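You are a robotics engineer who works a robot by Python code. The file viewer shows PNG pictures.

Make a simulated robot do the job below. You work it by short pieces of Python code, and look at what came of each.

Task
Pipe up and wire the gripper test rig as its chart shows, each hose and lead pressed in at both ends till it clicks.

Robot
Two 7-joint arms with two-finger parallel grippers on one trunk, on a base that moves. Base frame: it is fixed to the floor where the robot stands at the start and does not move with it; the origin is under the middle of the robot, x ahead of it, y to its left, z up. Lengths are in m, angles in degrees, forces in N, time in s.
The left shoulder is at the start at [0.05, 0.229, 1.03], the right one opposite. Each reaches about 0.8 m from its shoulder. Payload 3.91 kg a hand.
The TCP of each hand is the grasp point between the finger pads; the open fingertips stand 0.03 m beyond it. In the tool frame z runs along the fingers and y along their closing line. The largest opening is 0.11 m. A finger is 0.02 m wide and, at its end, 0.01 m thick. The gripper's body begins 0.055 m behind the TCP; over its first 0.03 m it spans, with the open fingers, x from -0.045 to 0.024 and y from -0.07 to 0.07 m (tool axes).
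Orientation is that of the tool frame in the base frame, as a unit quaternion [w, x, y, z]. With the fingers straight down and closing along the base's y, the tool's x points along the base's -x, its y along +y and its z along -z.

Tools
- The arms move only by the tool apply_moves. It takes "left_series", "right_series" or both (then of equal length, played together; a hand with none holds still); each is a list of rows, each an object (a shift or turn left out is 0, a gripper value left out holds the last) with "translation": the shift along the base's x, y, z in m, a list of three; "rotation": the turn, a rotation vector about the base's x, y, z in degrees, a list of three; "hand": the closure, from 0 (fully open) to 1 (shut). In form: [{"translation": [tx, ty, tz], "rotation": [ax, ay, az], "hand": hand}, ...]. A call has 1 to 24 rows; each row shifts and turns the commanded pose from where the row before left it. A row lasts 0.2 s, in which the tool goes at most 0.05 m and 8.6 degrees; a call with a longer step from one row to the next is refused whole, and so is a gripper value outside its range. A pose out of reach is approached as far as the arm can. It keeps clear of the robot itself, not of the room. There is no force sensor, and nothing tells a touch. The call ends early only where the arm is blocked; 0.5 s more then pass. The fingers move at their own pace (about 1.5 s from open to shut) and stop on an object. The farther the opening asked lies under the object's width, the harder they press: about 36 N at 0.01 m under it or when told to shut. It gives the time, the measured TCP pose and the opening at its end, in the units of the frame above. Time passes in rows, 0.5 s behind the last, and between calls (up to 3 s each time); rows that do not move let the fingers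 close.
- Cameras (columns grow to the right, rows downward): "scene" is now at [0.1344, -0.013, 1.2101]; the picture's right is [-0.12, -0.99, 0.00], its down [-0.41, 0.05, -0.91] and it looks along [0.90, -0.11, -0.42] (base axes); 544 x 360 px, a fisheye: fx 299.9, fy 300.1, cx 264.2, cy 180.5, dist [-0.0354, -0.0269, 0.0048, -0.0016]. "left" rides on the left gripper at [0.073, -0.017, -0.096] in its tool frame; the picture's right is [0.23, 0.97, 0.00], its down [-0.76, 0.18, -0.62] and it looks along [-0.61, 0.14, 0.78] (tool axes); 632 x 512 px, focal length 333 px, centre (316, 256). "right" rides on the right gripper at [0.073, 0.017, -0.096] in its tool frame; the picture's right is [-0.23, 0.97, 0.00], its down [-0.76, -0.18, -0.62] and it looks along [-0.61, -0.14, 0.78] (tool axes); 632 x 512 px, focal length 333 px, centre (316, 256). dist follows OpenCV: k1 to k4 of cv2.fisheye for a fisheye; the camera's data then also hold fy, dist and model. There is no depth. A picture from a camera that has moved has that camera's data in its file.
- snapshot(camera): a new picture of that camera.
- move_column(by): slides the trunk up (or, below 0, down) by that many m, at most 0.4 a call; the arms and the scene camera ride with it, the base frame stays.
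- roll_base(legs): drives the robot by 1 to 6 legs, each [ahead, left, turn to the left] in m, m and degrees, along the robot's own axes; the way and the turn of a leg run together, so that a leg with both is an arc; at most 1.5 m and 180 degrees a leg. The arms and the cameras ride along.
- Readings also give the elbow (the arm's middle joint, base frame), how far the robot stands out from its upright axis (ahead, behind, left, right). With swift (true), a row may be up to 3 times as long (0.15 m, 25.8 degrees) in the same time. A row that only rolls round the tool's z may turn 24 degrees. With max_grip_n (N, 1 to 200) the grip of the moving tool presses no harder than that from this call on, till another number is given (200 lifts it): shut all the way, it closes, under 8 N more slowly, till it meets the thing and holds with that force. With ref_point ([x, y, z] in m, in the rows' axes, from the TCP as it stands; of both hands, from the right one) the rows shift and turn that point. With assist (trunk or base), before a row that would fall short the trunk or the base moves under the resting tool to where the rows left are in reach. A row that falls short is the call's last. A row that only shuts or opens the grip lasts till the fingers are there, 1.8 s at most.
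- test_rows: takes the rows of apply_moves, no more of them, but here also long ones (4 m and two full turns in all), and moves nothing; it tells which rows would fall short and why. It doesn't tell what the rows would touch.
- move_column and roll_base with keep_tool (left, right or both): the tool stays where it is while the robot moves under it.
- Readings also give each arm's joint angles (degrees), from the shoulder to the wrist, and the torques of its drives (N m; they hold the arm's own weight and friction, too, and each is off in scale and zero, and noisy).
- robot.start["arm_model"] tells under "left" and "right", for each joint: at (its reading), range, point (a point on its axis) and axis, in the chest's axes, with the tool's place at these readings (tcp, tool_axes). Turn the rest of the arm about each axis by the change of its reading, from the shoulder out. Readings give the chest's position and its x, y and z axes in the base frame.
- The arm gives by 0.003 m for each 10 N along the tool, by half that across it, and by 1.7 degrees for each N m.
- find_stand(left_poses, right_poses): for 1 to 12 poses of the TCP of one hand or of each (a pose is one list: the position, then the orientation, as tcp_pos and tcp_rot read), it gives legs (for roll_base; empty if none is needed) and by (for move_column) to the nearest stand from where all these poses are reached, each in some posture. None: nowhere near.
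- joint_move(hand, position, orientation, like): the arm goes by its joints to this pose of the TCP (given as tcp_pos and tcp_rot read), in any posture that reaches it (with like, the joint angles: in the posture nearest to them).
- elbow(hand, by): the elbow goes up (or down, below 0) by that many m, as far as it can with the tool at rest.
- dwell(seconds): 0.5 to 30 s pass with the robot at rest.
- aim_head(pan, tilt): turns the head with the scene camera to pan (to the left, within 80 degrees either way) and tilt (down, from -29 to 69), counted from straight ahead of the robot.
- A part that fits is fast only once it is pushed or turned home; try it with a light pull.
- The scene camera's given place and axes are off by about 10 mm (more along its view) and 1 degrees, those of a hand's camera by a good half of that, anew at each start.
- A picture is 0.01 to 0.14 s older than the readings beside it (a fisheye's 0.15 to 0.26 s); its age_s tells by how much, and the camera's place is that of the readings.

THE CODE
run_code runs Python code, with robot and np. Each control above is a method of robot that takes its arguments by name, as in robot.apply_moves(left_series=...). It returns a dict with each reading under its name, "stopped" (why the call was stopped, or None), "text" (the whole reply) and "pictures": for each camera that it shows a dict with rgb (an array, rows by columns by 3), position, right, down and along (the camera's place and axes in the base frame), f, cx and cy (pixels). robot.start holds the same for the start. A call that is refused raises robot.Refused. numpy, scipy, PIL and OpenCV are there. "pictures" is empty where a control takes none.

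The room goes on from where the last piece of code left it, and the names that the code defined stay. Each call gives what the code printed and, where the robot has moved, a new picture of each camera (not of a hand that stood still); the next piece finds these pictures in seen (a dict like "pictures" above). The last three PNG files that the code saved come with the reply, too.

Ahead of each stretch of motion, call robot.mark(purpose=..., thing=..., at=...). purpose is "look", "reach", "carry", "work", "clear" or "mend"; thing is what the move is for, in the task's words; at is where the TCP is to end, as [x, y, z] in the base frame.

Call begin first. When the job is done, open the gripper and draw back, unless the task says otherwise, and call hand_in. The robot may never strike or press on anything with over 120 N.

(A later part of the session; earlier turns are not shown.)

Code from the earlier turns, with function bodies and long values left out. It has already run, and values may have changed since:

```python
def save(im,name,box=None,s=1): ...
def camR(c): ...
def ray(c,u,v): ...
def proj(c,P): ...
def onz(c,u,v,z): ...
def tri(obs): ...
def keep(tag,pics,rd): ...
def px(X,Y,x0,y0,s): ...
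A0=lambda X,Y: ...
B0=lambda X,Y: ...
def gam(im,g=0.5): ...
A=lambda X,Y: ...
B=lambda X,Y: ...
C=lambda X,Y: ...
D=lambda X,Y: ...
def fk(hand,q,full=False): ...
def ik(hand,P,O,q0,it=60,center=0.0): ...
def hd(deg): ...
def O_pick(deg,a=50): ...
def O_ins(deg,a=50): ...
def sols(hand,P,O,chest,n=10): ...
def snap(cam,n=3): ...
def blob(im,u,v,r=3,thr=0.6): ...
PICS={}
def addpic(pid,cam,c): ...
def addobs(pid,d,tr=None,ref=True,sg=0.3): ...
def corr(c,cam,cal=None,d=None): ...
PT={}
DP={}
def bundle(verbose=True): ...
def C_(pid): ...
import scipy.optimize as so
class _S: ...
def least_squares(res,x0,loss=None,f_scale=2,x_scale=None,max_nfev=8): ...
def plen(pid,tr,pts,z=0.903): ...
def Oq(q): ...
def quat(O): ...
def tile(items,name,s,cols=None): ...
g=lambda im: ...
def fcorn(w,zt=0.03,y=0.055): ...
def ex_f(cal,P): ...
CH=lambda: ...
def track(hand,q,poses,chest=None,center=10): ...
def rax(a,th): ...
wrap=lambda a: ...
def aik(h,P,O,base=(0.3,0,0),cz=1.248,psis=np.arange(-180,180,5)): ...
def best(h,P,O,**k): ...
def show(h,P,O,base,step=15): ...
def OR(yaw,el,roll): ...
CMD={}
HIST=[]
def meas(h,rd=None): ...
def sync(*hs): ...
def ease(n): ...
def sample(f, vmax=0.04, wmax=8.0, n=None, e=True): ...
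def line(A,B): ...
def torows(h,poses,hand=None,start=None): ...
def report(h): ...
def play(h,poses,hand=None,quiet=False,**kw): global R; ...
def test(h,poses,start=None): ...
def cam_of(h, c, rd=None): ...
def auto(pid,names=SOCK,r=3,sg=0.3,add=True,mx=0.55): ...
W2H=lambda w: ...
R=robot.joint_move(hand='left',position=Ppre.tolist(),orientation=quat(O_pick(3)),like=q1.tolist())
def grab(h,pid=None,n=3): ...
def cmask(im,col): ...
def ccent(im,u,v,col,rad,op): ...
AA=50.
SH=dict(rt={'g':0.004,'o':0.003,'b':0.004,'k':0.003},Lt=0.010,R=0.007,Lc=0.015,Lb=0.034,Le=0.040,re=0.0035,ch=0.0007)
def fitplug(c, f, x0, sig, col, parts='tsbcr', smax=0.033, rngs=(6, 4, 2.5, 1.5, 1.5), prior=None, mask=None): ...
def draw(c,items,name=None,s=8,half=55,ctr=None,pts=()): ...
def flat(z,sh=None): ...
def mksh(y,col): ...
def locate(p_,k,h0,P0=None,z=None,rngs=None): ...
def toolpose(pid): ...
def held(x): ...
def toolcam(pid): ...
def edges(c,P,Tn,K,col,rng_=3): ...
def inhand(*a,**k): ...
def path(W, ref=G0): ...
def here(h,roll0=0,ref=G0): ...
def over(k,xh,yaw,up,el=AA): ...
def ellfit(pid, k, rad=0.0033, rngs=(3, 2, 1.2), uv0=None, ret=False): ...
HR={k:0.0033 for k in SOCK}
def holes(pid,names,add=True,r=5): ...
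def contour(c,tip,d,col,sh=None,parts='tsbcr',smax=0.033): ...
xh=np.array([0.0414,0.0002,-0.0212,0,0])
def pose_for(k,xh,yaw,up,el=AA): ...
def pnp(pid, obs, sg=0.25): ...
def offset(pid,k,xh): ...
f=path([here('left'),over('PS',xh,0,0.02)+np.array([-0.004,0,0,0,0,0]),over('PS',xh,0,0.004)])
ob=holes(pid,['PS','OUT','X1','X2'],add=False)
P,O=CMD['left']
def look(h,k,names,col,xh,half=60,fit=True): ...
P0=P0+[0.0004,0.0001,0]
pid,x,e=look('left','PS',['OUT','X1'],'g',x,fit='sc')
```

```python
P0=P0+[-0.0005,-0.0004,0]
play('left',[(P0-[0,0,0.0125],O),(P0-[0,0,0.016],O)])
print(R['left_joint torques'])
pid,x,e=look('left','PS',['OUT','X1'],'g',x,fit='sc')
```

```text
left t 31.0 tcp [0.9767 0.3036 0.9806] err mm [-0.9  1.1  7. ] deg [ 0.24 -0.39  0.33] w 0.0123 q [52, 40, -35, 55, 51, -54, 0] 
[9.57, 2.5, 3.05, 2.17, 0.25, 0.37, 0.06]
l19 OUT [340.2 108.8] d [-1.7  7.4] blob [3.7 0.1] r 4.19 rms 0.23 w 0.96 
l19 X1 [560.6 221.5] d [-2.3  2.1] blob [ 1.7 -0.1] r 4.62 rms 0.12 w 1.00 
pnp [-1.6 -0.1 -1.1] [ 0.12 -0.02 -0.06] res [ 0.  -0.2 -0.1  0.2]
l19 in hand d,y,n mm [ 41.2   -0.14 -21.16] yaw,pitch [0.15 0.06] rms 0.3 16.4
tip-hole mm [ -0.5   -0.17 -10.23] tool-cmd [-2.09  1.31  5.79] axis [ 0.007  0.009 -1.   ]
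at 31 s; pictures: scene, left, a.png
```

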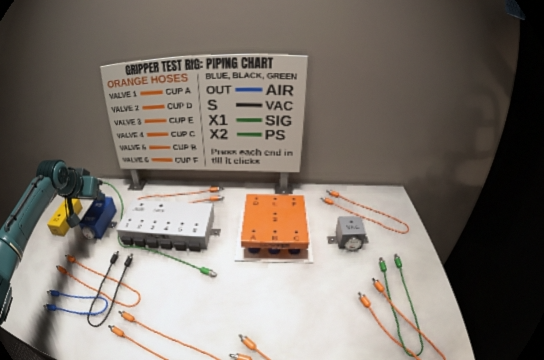

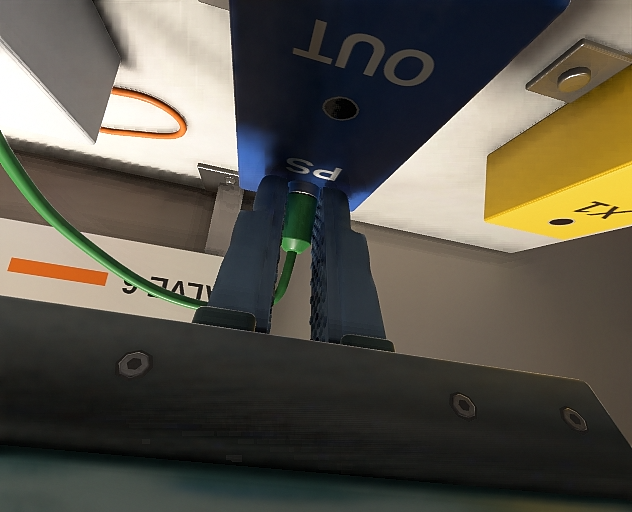

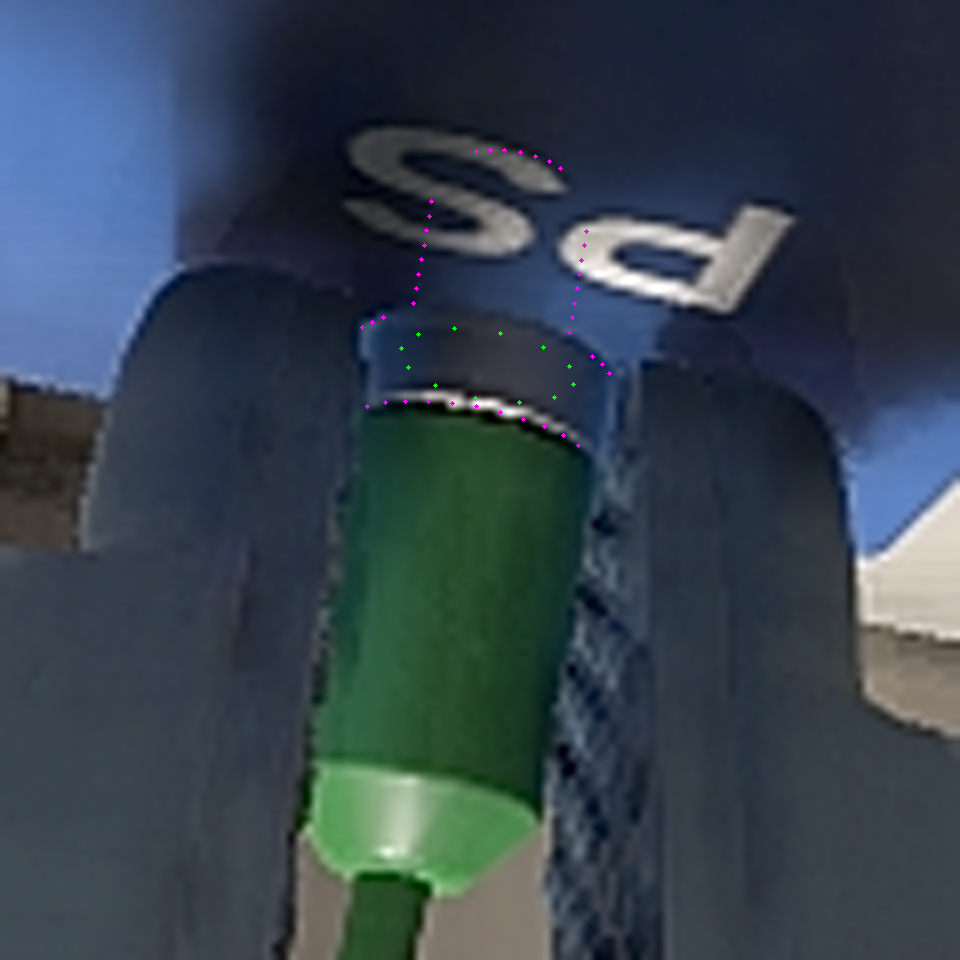

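```python
play('left',[(P0-[0,0,0.019],O),(P0-[0,0,0.022],O)])
print(R['left_joint torques'])
pid,x,e=look('left','PS',['OUT','X1'],'g',x,fit='sc'); pa=pid
play('left',[(P0-[0,0,0.012],O),(P0-[0,0,0.006],O)])
print(R['left_joint torques'])
pid,x,e=look('left','PS',['OUT','X1'],'g',x,fit='sc')
tile([(gam(PICS[p]['c']['rgb'],0.6),(265,145,345,235)) for p in('l19',pa,pid)],'b.png',6)
```

```text
left t 31.7 tcp [0.9763 0.3036 0.9803] err mm [-1.3  1.1 12.7] deg [ 0.22 -1.22  0.08] w 0.0123 q [52, 40, -35, 55, 51, -54, 0] 
t: 31.7
left_tcp_pos: [0.9763, 0.3036, 0.9803]
left_tcp_rot: [0.352, 0.0, 0.936, 0.002]
left_gripper_width: 0.0123
left_joint angles: [52.1, 39.7, -34.7, 55.2, 50.8, -53.5, -0.2]
left_joint torques: [4.83, 1.61, 1.25, 0.99, 0.25, -0.45, 0.04]
left_elbow: [0.5508, 0.2872, 1.11]
right_tcp_pos: [0.6232, -0.2648, 1.4628]
right_tcp_rot: [0.001, 0.0, 1.0, 0.002]
right_gripper_width: 0.1101
right_joint angles: [156.1, 25.4, -106.8, 77.4, -33.7, 115.5, -123.5]
right_joint torques: [7.59, -0.67, 3.22, -3.26, -0.02, -0.05, -0.02]
right_elbow: [0.4712, -0.4764, 1.5061]
left joints allow a turn about the tool's z of: [180.0, -230.0]
trunk travel left (down, up): [-0.468, 0.035]
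robot x, y, heading: [0.2995, -0.1305, 0.0]
stands out: [0.704, 0.295, 0.491, 0.417]
chest position: [0.2968, -0.1324, 1.2471]
chest axes: [[1.0, 0.0001, 0.0026], [-0.0001, 1.0, 0.001], [-0.0026, -0.001, 1.0]]
head pan, tilt: [-0.1, 34.0]
Traceback (most recent call last):
  File "code45", line 2, in <module>
    play('left',[(P0-[0,0,0.019],O),(P0-[0,0,0.022],O)])
    ~~~~^^^^^^^^^^^^^^^^^^^^^^^^^^^^^^^^^^^^^^^^^^^^^^^^
  File "code24", line 43, in play
    report(h); print(R['text']); raise RuntimeError('stopped')
                                 ^^^^^^^^^^^^^^^^^^^^^^^^^^^^^
RuntimeError: stopped
at 32 s; pictures: scene
```

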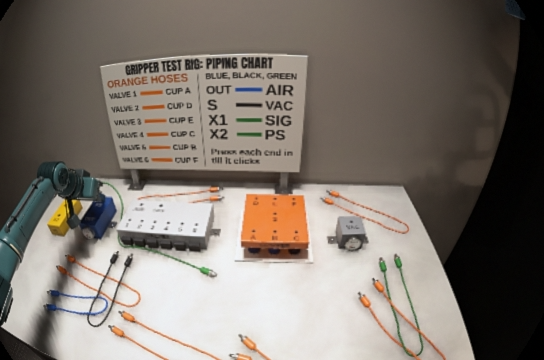

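```python
def play(h,poses,hand=None,quiet=False,tol=0.012,**kw):
    global R
    n=len(poses); k=int(np.ceil(n/24)); m=int(np.ceil(n/k))
    for i in range(0,n,m):
        hh=hand[i:i+m] if isinstance(hand,(list,tuple,np.ndarray)) else hand
        R=robot.apply_moves(**{h+'_series':torows(h,poses[i:i+m],hh)},**kw)
        CMD[h]=(np.array(poses[i:i+m][-1][0]),poses[i:i+m][-1][1])
        HIST.append((h,CMD[h],{a:b for a,b in R.items() if a not in('pictures','text')}))
        if R['stopped'] or np.linalg.norm(meas(h)[0]-CMD[h][0])>tol:
            report(h); print(R['text']); raise RuntimeError('stopped')
    if not quiet: report(h)
pid,x,e=look('left','PS',['OUT','X1'],'g',x,fit='sc'); pa=pid
play('left',[(P0-[0,0,0.012],O),(P0-[0,0,0.006],O)])
print(R['left_joint torques'])
pid,x,e=look('left','PS',['OUT','X1'],'g',x,fit='sc')
tile([(gam(PICS[p]['c']['rgb'],0.6),(265,145,345,235)) for p in('l19',pa,pid)],'b.png',6)
```

```text
l20 OUT [339.9 111.1] d [-2.4  8. ] blob [4.  0.1] r 4.22 rms 0.23 w 0.96 
l20 X1 [560.8 221.8] d [-3.4  2.9] blob [ 2.2 -0.2] r 4.61 rms 0.14 w 1.00 
pnp [-1.7 -0.  -1.1] [0.05 0.02 0.01] res [ 0.  -0.1  0.   0.1]
l20 in hand d,y,n mm [ 41.18  -0.13 -21.15] yaw,pitch [0.03 0.07] rms 0.29 16.5
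tip-hole mm [ -0.45  -0.21 -10.16] tool-cmd [-2.54  1.33 11.58] axis [ 0.019  0.006 -1.   ]
left t 32.4 tcp [0.9771 0.3037 0.9806] err mm [-0.5  1.2 -3. ] deg [0.28 0.48 0.23] w 0.0123 q [53, 40, -35, 55, 51, -56, 0] 
[16.28, 3.6, 5.94, 5.13, 0.36, 1.47, 0.02]
l21 OUT [340.9 105. ] d [-1.1  5.7] blob [3.5 0.1] r 4.18 rms 0.19 w 0.98 
l21 X1 [560.4 221.2] d [-2.   1.7] blob [ 1.1 -0.1] r 4.61 rms 0.13 w 1.00 
pnp [-1.3 -0.2 -0.7] [ 0.07 -0.   -0.03] res [ 0.  -0.1 -0.   0.2]
l21 in hand d,y,n mm [ 41.18  -0.22 -21.14] yaw,pitch [-0.09  0.08] rms 0.3 16.1
tip-hole mm [ -0.69  -0.3  -10.01] tool-cmd [-1.58  1.25 -3.66] axis [-0.01   0.005 -1.   ]
at 32 s; pictures: scene, right, a.png, b.png
```

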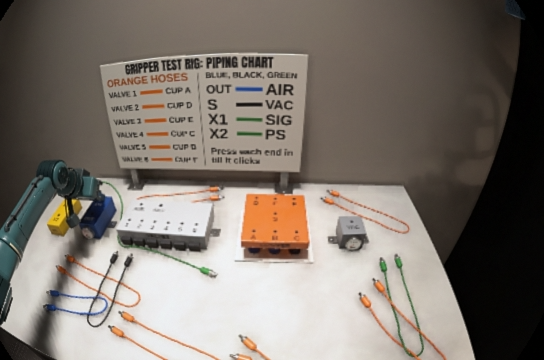

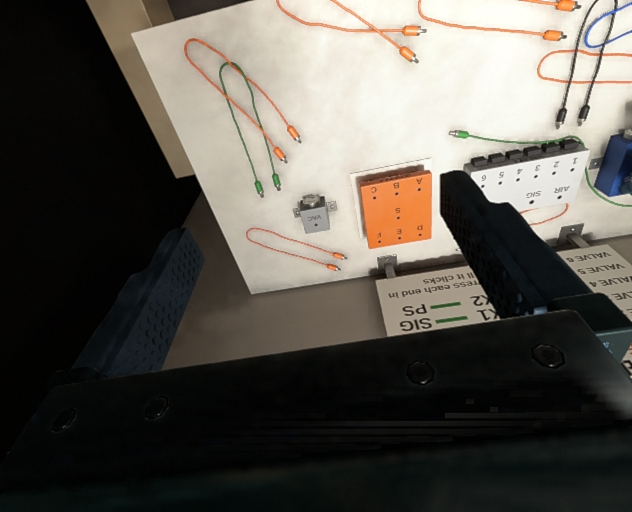

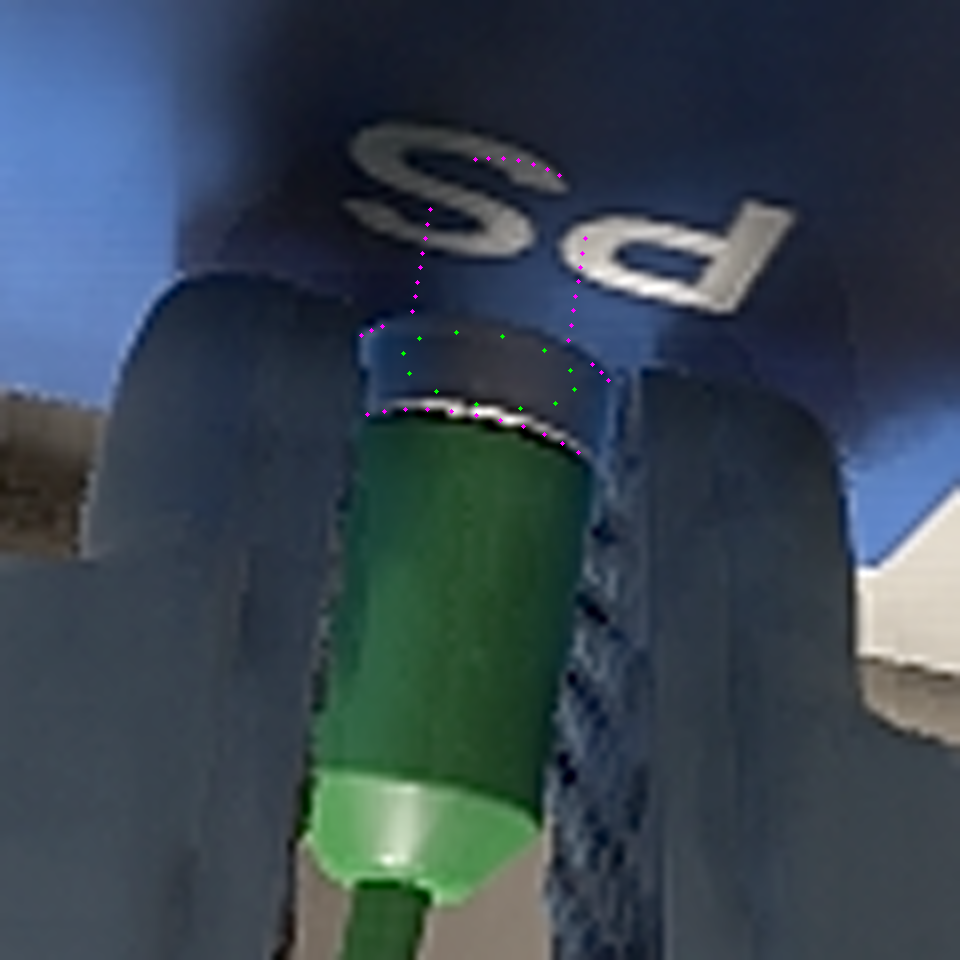

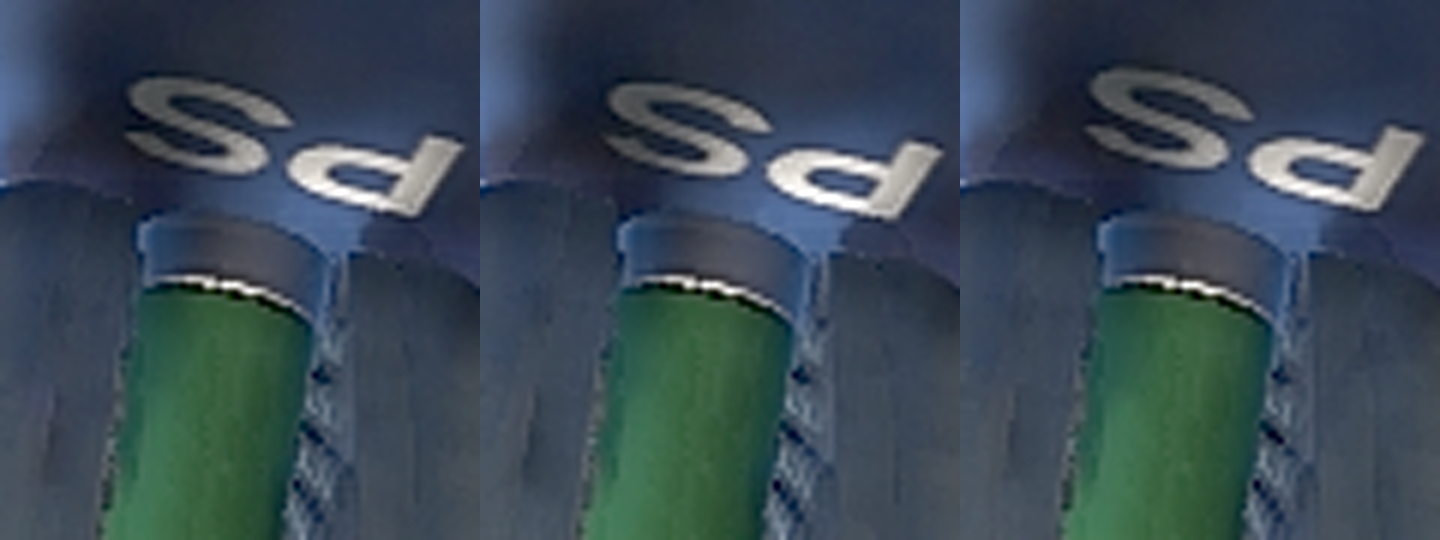

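```python
play('left',[(P0-[0,0,0.002],O)])
print(R['left_joint torques'])
pid,x,e=look('left','PS',['OUT','X1'],'g',x,fit='sc')
```

```text
left t 33.1 tcp [0.9771 0.3046 0.9827] err mm [-0.5  2.1 -4.9] deg [0.18 0.74 0.19] w 0.0123 q [53, 40, -35, 55, 51, -56, 0] 
[19.99, 4.77, 8.02, 7.07, 0.27, 2.31, 0.07]
l22 OUT [341.9  97. ] d [-0.5  3.2] blob [4.  0.2] r 4.13 rms 0.21 w 0.98 
l22 X1 [560.8 217.7] d [-1.   0.5] blob [ 0.9 -0.1] r 4.52 rms 0.14 w 1.00 
pnp [-0.9 -0.1 -0.3] [ 0.08 -0.02 -0.05] res [ 0.  -0.1 -0.   0.2]
l22 in hand d,y,n mm [ 41.15  -0.33 -21.14] yaw,pitch [-0.2   0.08] rms 0.19 13.9
tip-hole mm [-0.33 -0.31 -8.11] tool-cmd [-1.08  1.41 -5.72] axis [-0.014  0.002 -1.   ]
at 33 s; pictures: scene, a.png
```

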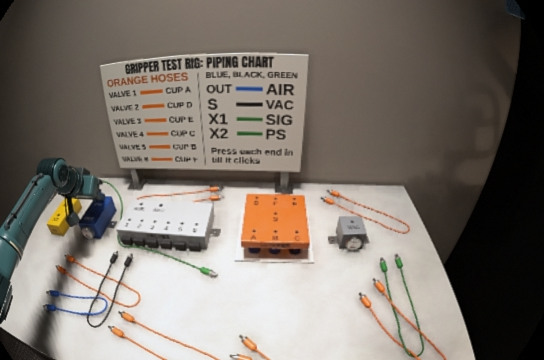

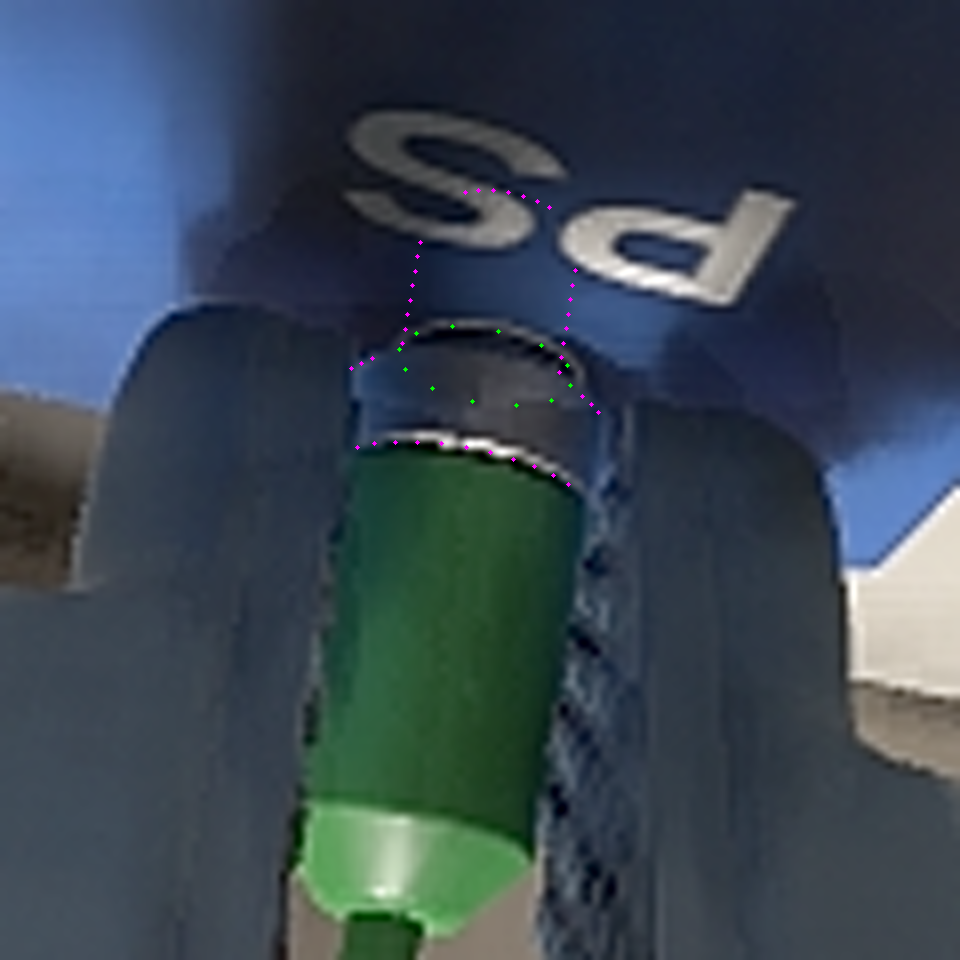

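```python
robot.mark(purpose='work',thing='green lead into PS',at=(P0-[0,0,0.011]).tolist())
ry=lambda a:rax(np.array([0,1.,0]),np.radians(a))
play('left',[(P0-[0,0,0.010],O),(P0-[0,0,0.017],O),(P0-[0,0,0.023],ry(0.5)@O),(P0-[0,0,0.027],ry(0.9)@O),(P0-[0,0,0.031],ry(1.3)@O)],tol=0.03)
print(R['left_joint torques'])
pid,x,e=look('left','PS',['OUT','X1'],'g',x,fit='sc')
tile([(gam(PICS[p]['c']['rgb'],0.6),(265,145,345,235)) for p in('l19',pa,pid)],'b.png',6)
```

```text
left t 34.4 tcp [0.9768 0.3031 0.9805] err mm [-0.8  0.6 21.9] deg [ 0.22 -1.9   0.08] w 0.0123 q [53, 39, -34, 54, 51, -54, -1] 
[2.34, -1.32, -1.02, -0.53, 0.5, -0.62, -0.06]
l23 OUT [340.  109.3] d [-2.1  6.3] blob [3.7 0.2] r 4.21 rms 0.22 w 0.99 
l23 X1 [560.8 221.8] d [-2.5  2. ] blob [ 1.7 -0.2] r 4.59 rms 0.14 w 1.00 
pnp [-1.4  0.  -0.9] [ 0.08 -0.   -0.02] res [ 0.  -0.1 -0.   0.2]
l23 in hand d,y,n mm [ 41.17  -0.23 -21.13] yaw,pitch [-0.16  0.1 ] rms 0.29 16.5
tip-hole mm [ -0.73  -0.38 -10.08] tool-cmd [-2.39  1.29 20.86] axis [ 0.008  0.002 -1.   ]
at 34 s; pictures: scene, right, a.png, b.png
```

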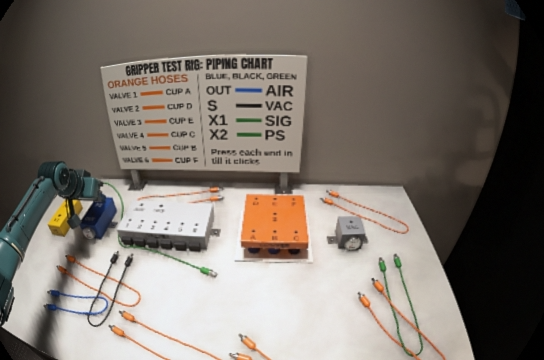

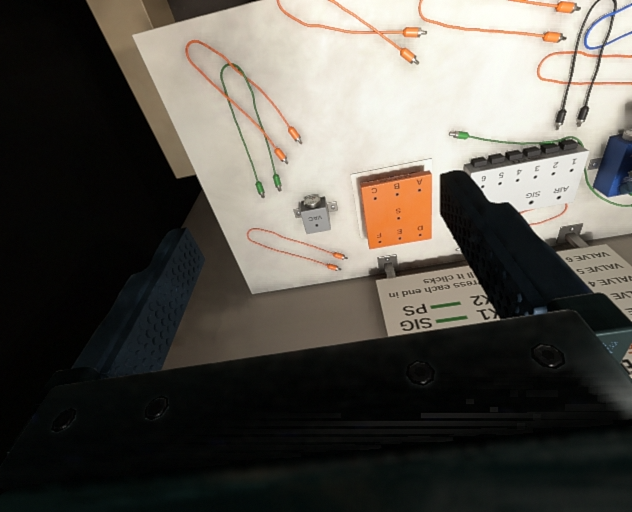

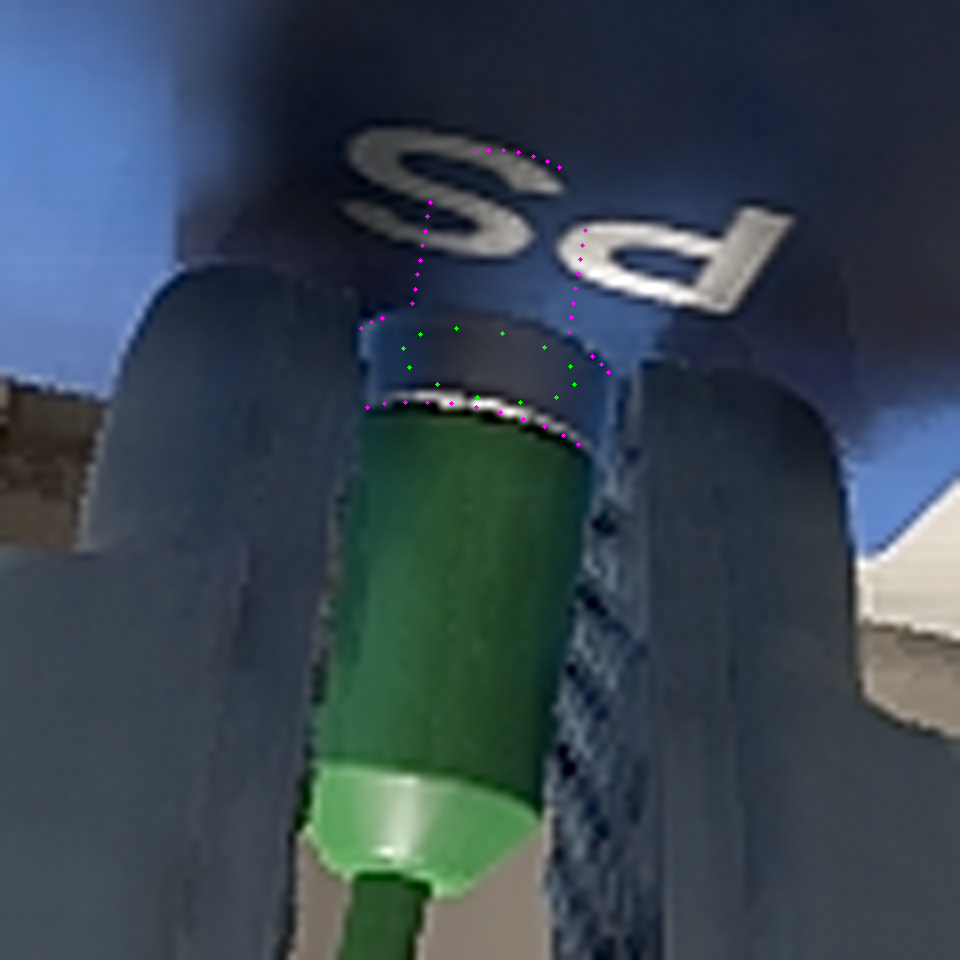

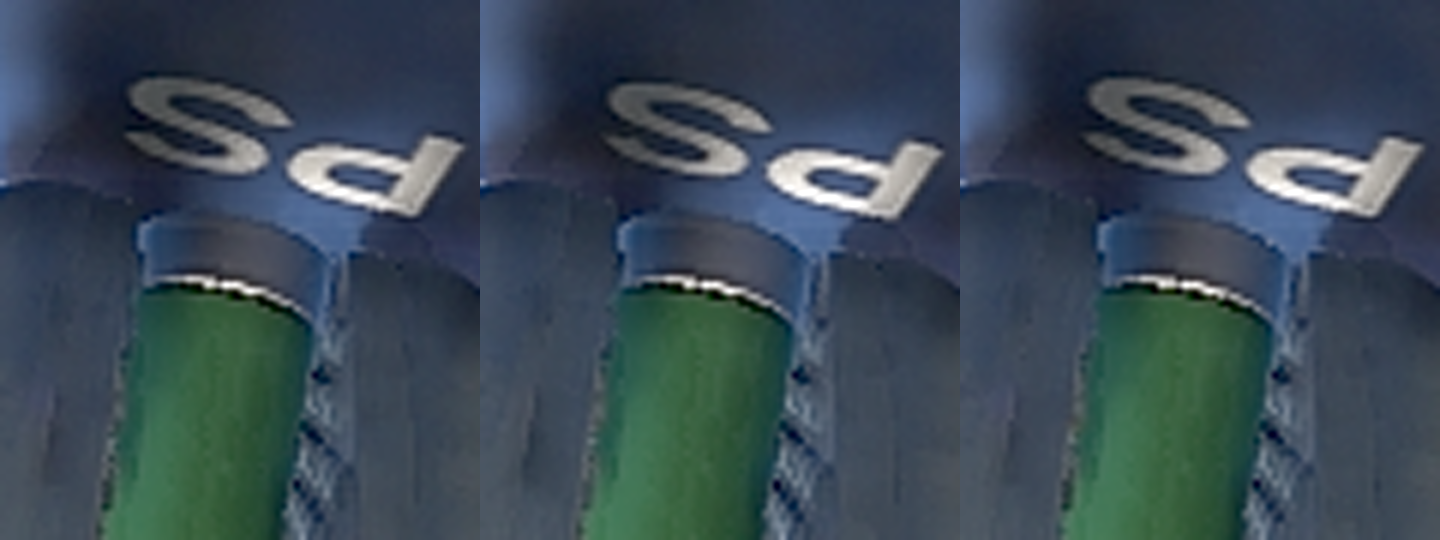

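```python
play('left',[(P0-[0,0,0.020],ry(0.6)@O),(P0-[0,0,0.010],O),(P0-[0,0,0.005],O),(P0-[0,0,0.002],O)],tol=0.03)
print(R['left_joint torques'])
pid,x,e=look('left','PS',['OUT','X1'],'g',x,fit='sc')
print(proj(toolcam(pid),fcorn(0.0093,0.03,0.00615)))
```

```text
left t 35.6 tcp [0.9775 0.3033 0.9835] err mm [-0.1  0.8 -4.1] deg [0.14 0.74 0.29] w 0.0123 q [53, 40, -34, 55, 50, -56, 0] 
[19.12, 5.32, 8.05, 6.96, 0.31, 2.4, 0.04]
l24 OUT [342.8  93.5] d [-1.7  5.7] blob [ 3.5 -0. ] r 4.20 rms 0.25 w 0.99 
l24 X1 [560.2 216. ] d [-2.   1.9] blob [ 1.3 -0.2] r 4.61 rms 0.12 w 1.00 
pnp [-1.2  0.  -0.8] [ 0.06  0.   -0.03] res [ 0.  -0.1 -0.   0.1]
l24 in hand d,y,n mm [ 41.11  -0.35 -21.12] yaw,pitch [-0.19  0.1 ] rms 0.27 13.9
tip-hole mm [-0.64 -0.44 -6.84] tool-cmd [-1.32  1.34 -4.46] axis [-0.015  0.001 -1.   ]
[[290.4002 179.4886]
 [282.2707 219.0673]
 [321.1865 186.1497]
 [310.7018 224.6964]]
at 36 s; pictures: scene, right, left, a.png
```

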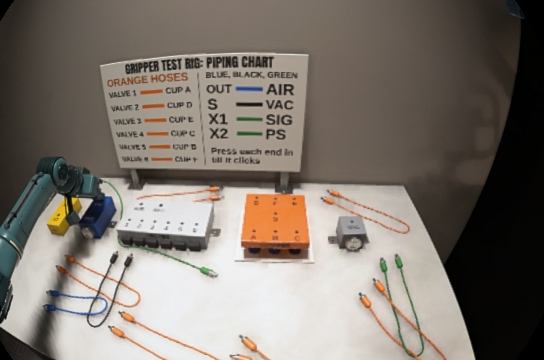

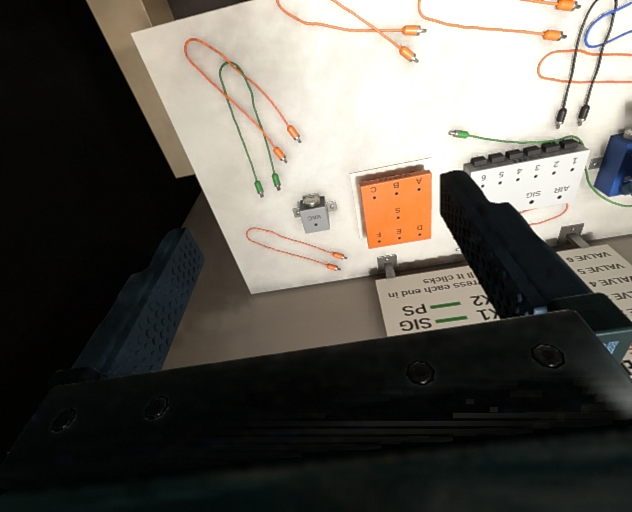

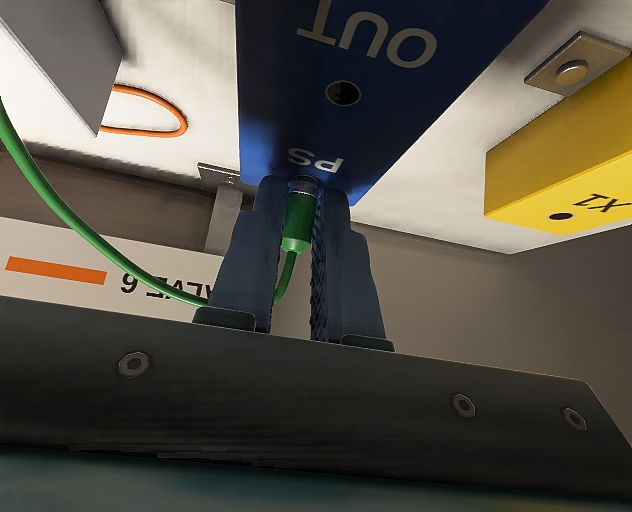

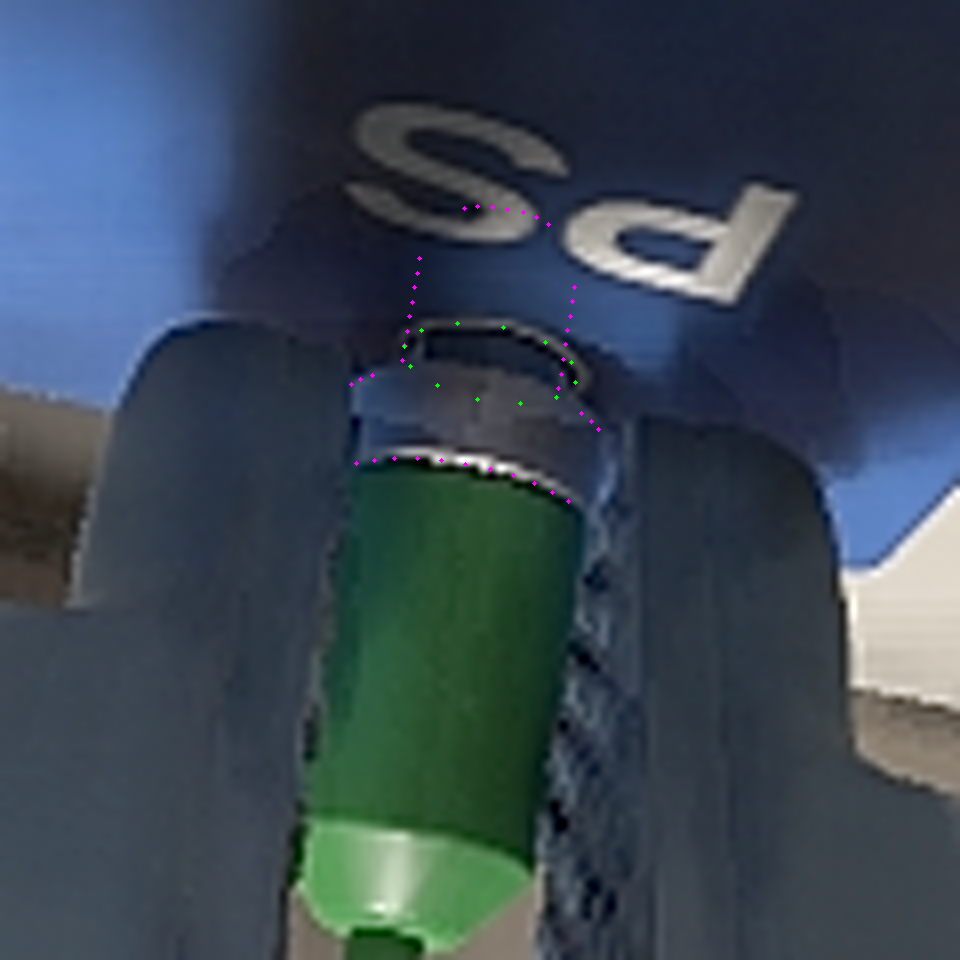

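```python
robot.mark(purpose='mend',thing='green lead in PS',at=(P0-[0,0,0.006]).tolist())
P1=P0+[-0.0003,-0.0005,0]
play('left',[(P1-[0,0,0.003],O)],hand=W2H(0.019),quiet=True)
play('left',[(P1-[0,0,0.003],O)],hand=W2H(0.003))
x=x+[0.004,0,0,0,0]
pid=grab('left'); x=inhand(pid,'g',x,sig=(.004,.001,.0001,1,0.1),parts='c',rngs=(6,4,2.5,1.2))
pid,x,e=look('left','PS',['OUT','X1'],'g',x,fit='sc')
```

```text
left t 37.1 tcp [0.9783 0.3041 0.9881] err mm [1.  2.1 1.5] deg [0.1  0.12 0.4 ] w 0.0122 q [53, 40, -34, 56, 50, -56, 0] 
l25 in hand d,y,n mm [ 44.77  -0.07 -21.12] yaw,pitch [-0.37  0.1 ] rms 0.07 10.0
l26 OUT [346.4  82.1] d [-2.7  8.7] blob [ 2.7 -1.3] r 4.22 rms 0.23 w 0.99 
l26 X1 [562.  208.3] d [-3.   2.8] blob [ 2.  -0.2] r 4.61 rms 0.13 w 1.00 
pnp [-1.7  0.  -1.2] [ 0.09  0.   -0.05] res [ 0.  -0.2 -0.1  0.2]
l26 in hand d,y,n mm [ 44.83  -0.29 -21.12] yaw,pitch [-0.53  0.11] rms 0.21 14.5
tip-hole mm [ 0.03 -0.75 -6.84] tool-cmd [-0.79  1.44  0.04] axis [-0.004 -0.005 -1.   ]
at 37 s; pictures: scene, left, a.png
```

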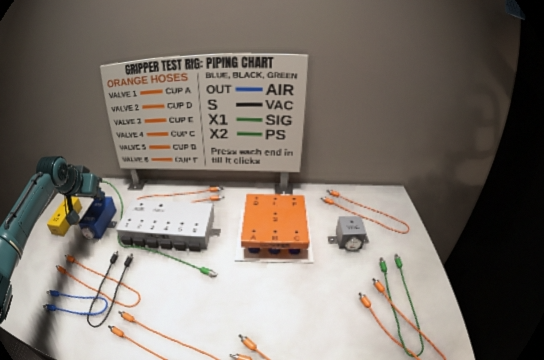

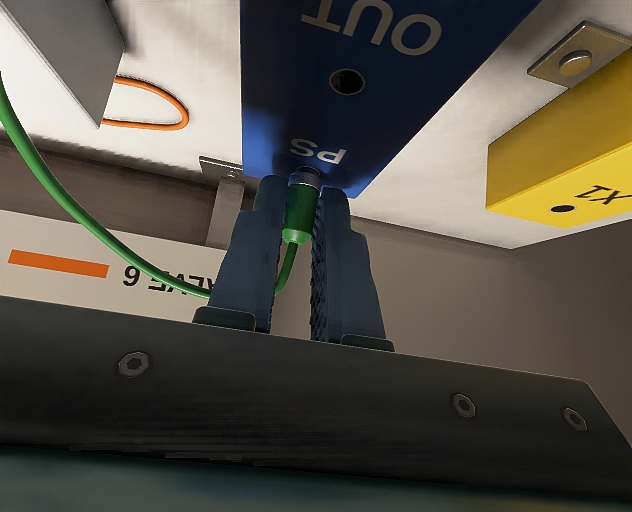

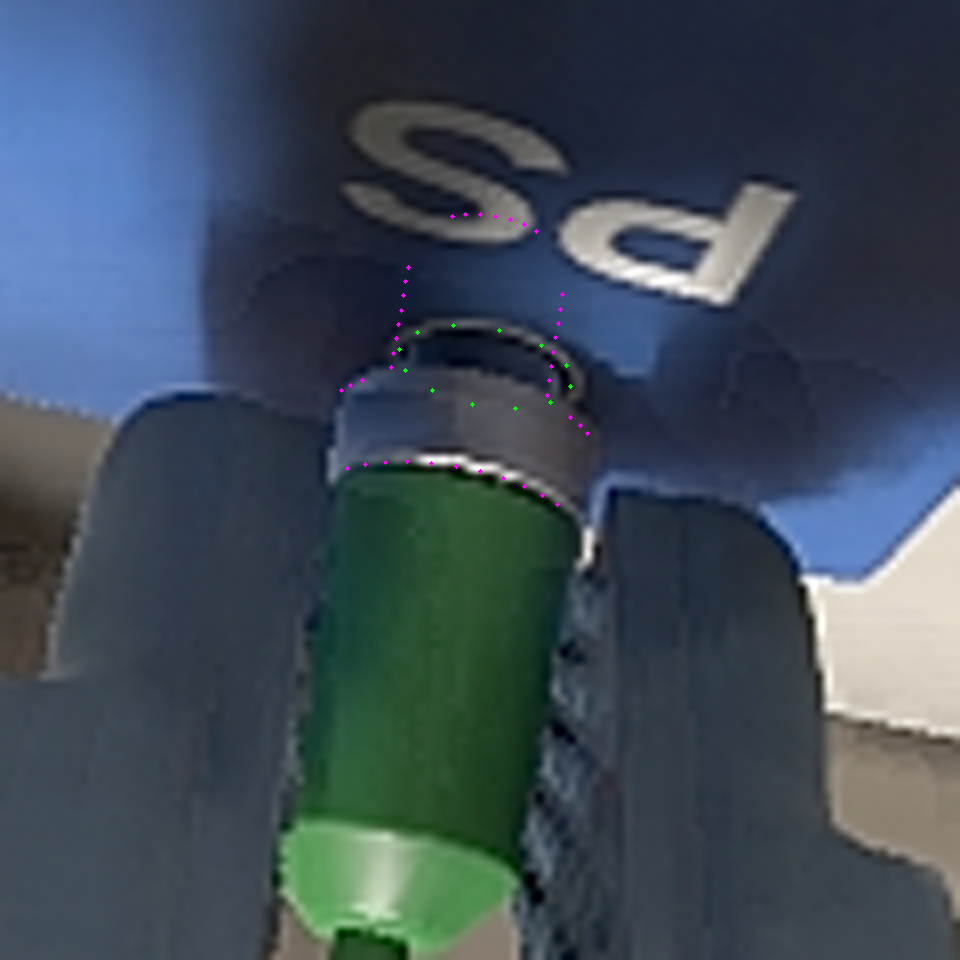

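```python
robot.mark(purpose='work',thing='green lead into PS',at=(P0-[0,0,0.007]).tolist())
play('left',[(P1-[0,0,0.009],O),(P1-[0,0,0.015],ry(0.4)@O),(P1-[0,0,0.021],ry(0.9)@O)],tol=0.03)
print(R['left_joint torques'])
pid,x,e=look('left','PS',['OUT','X1'],'g',x,fit='sc')
tile([(gam(PICS[p]['c']['rgb'],0.6),(265,135,345,225)) for p in('l23',pid)],'b.png',8)
```

```text
left t 38.0 tcp [0.9771 0.3042 0.9843] err mm [-0.2  2.2 15.7] deg [ 0.32 -1.65  0.12] w 0.0121 q [53, 39, -34, 55, 50, -55, 0] 
[3.51, 0.66, -0.06, 0.32, 0.46, -1.28, 0.08]
l27 OUT [343.3  95.8] d [-0.9  6.3] blob [2.8 0.1] r 4.19 rms 0.24 w 1.00 
l27 X1 [562. 214.] d [-1.9  2. ] blob [ 1.4 -0.2] r 4.62 rms 0.13 w 1.00 
pnp [-1.3 -0.3 -0.8] [ 0.07 -0.   -0.03] res [ 0.  -0.1 -0.   0.2]
l27 in hand d,y,n mm [ 44.75   0.42 -21.12] yaw,pitch [0.16 0.11] rms 0.24 15.4
tip-hole mm [  0.22   0.24 -10.17] tool-cmd [-1.26  1.6  14.3 ] axis [ 0.01  0.01 -1.  ]
at 38 s; pictures: scene, right, left, a.png, b.png
```

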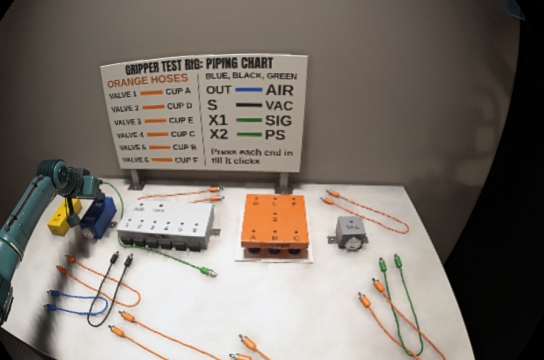

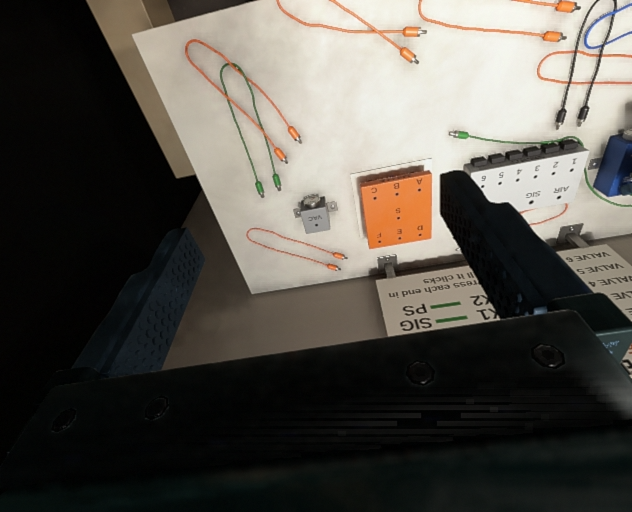

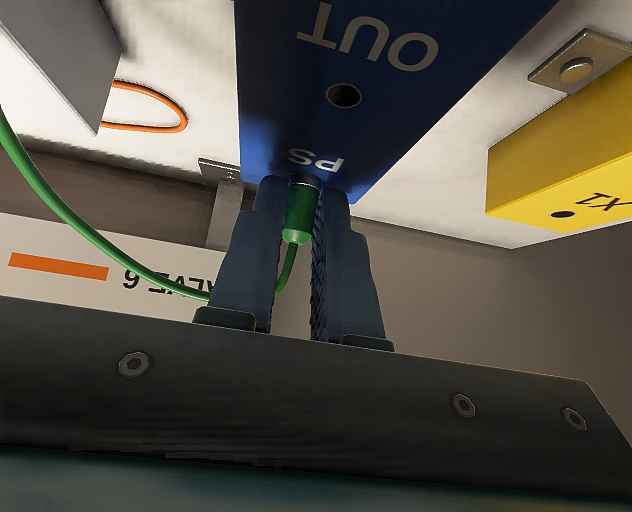

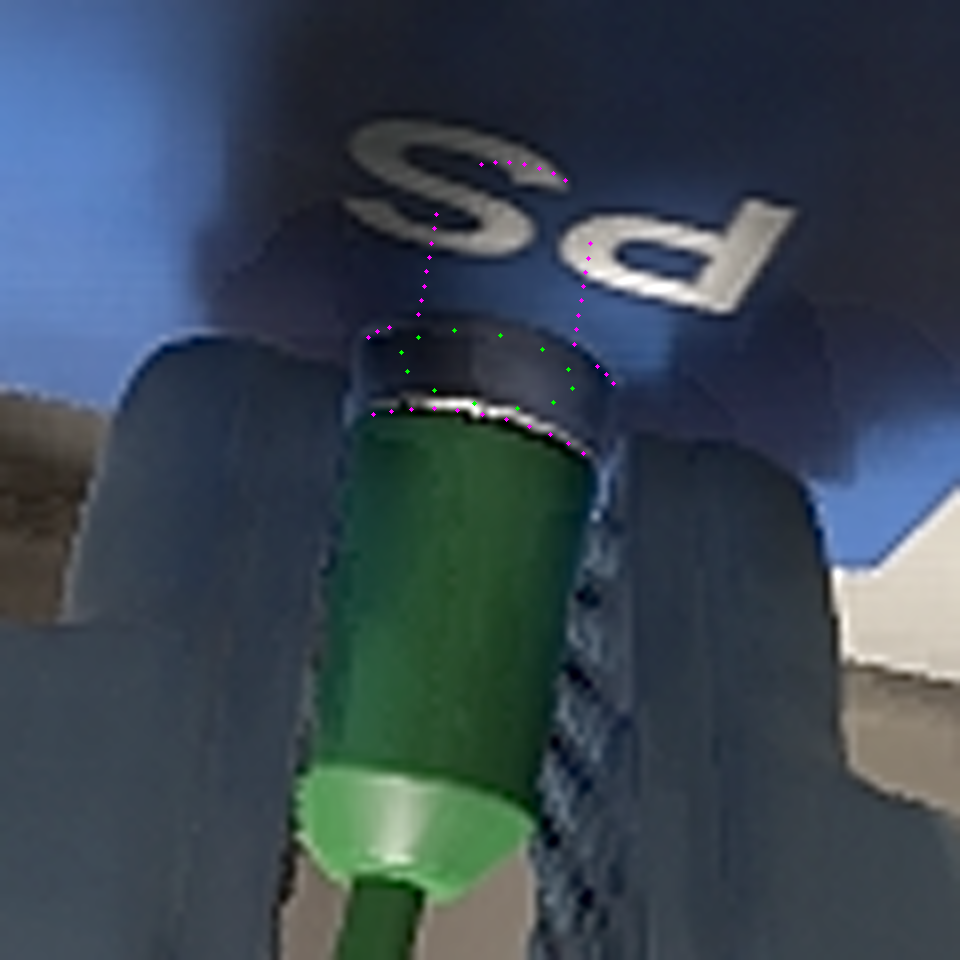

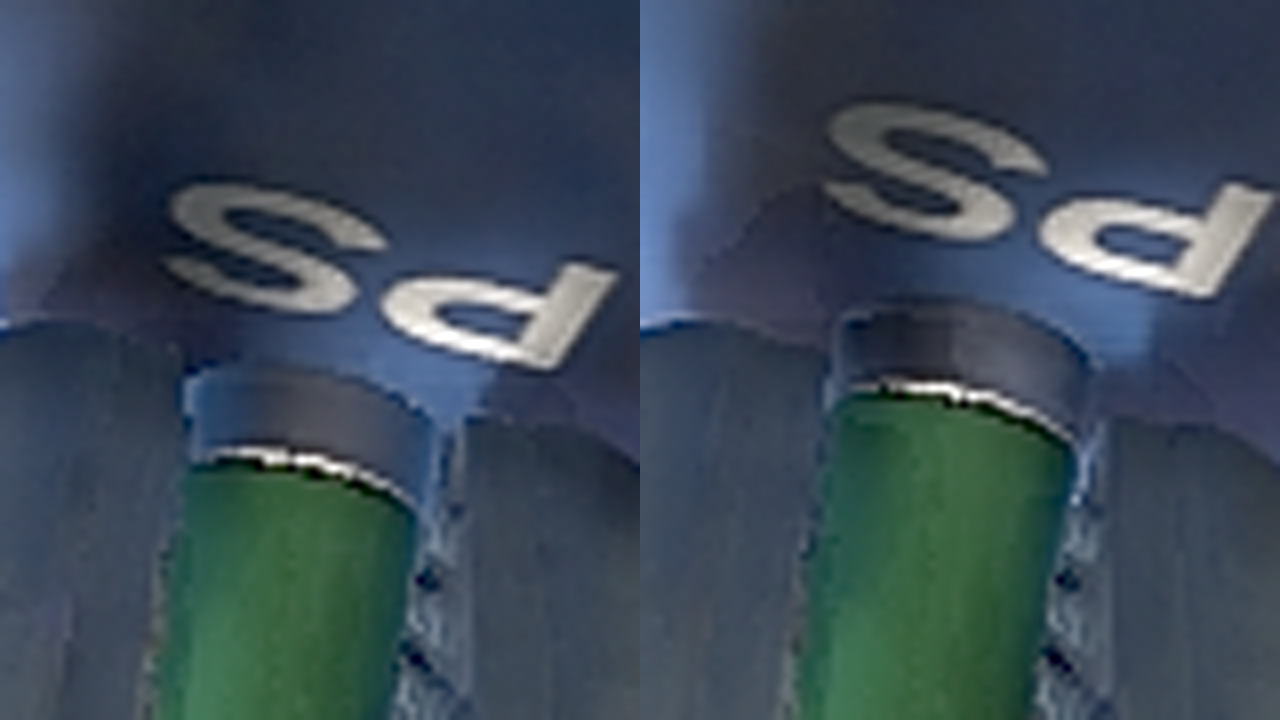

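```python
play('left',[(P1-[0,0,0.027],ry(1.6)@O),(P1-[0,0,0.033],ry(2.2)@O),(P1-[0,0,0.038],ry(2.7)@O)],tol=0.05)
print(R['left_joint torques'])
pid,x,e=look('left','PS',['OUT','X1'],'g',x,fit='sc')
tile([(gam(PICS[p]['c']['rgb'],0.6),(265,135,345,225)) for p in('l27',pid)],'b.png',8)
```

```text
left t 38.8 tcp [0.977  0.3044 0.984 ] err mm [-0.3  2.4 32.4] deg [ 0.29 -3.66  0.22] w 0.0121 q [53, 39, -34, 53, 50, -54, -1] 
[-9.16, -3.2, -5.93, -4.58, 0.63, -3.81, 0.08]
l28 OUT [342.7  97.2] d [-0.5  6.2] blob [3.1 0.2] r 4.19 rms 0.22 w 0.99 
l28 X1 [561.2 214.3] d [-2.3  2. ] blob [ 1.8 -0.2] r 4.59 rms 0.12 w 1.00 
pnp [-1.5 -0.4 -0.6] [0.04 0.01 0.02] res [-0.  -0.1  0.   0.1]
l28 in hand d,y,n mm [ 44.7    0.48 -21.12] yaw,pitch [0.56 0.11] rms 0.22 15.1
tip-hole mm [  0.02   0.43 -10.18] tool-cmd [-1.63  1.71 31.16] axis [ 0.014  0.017 -1.   ]
at 39 s; pictures: scene, right, a.png, b.png
```

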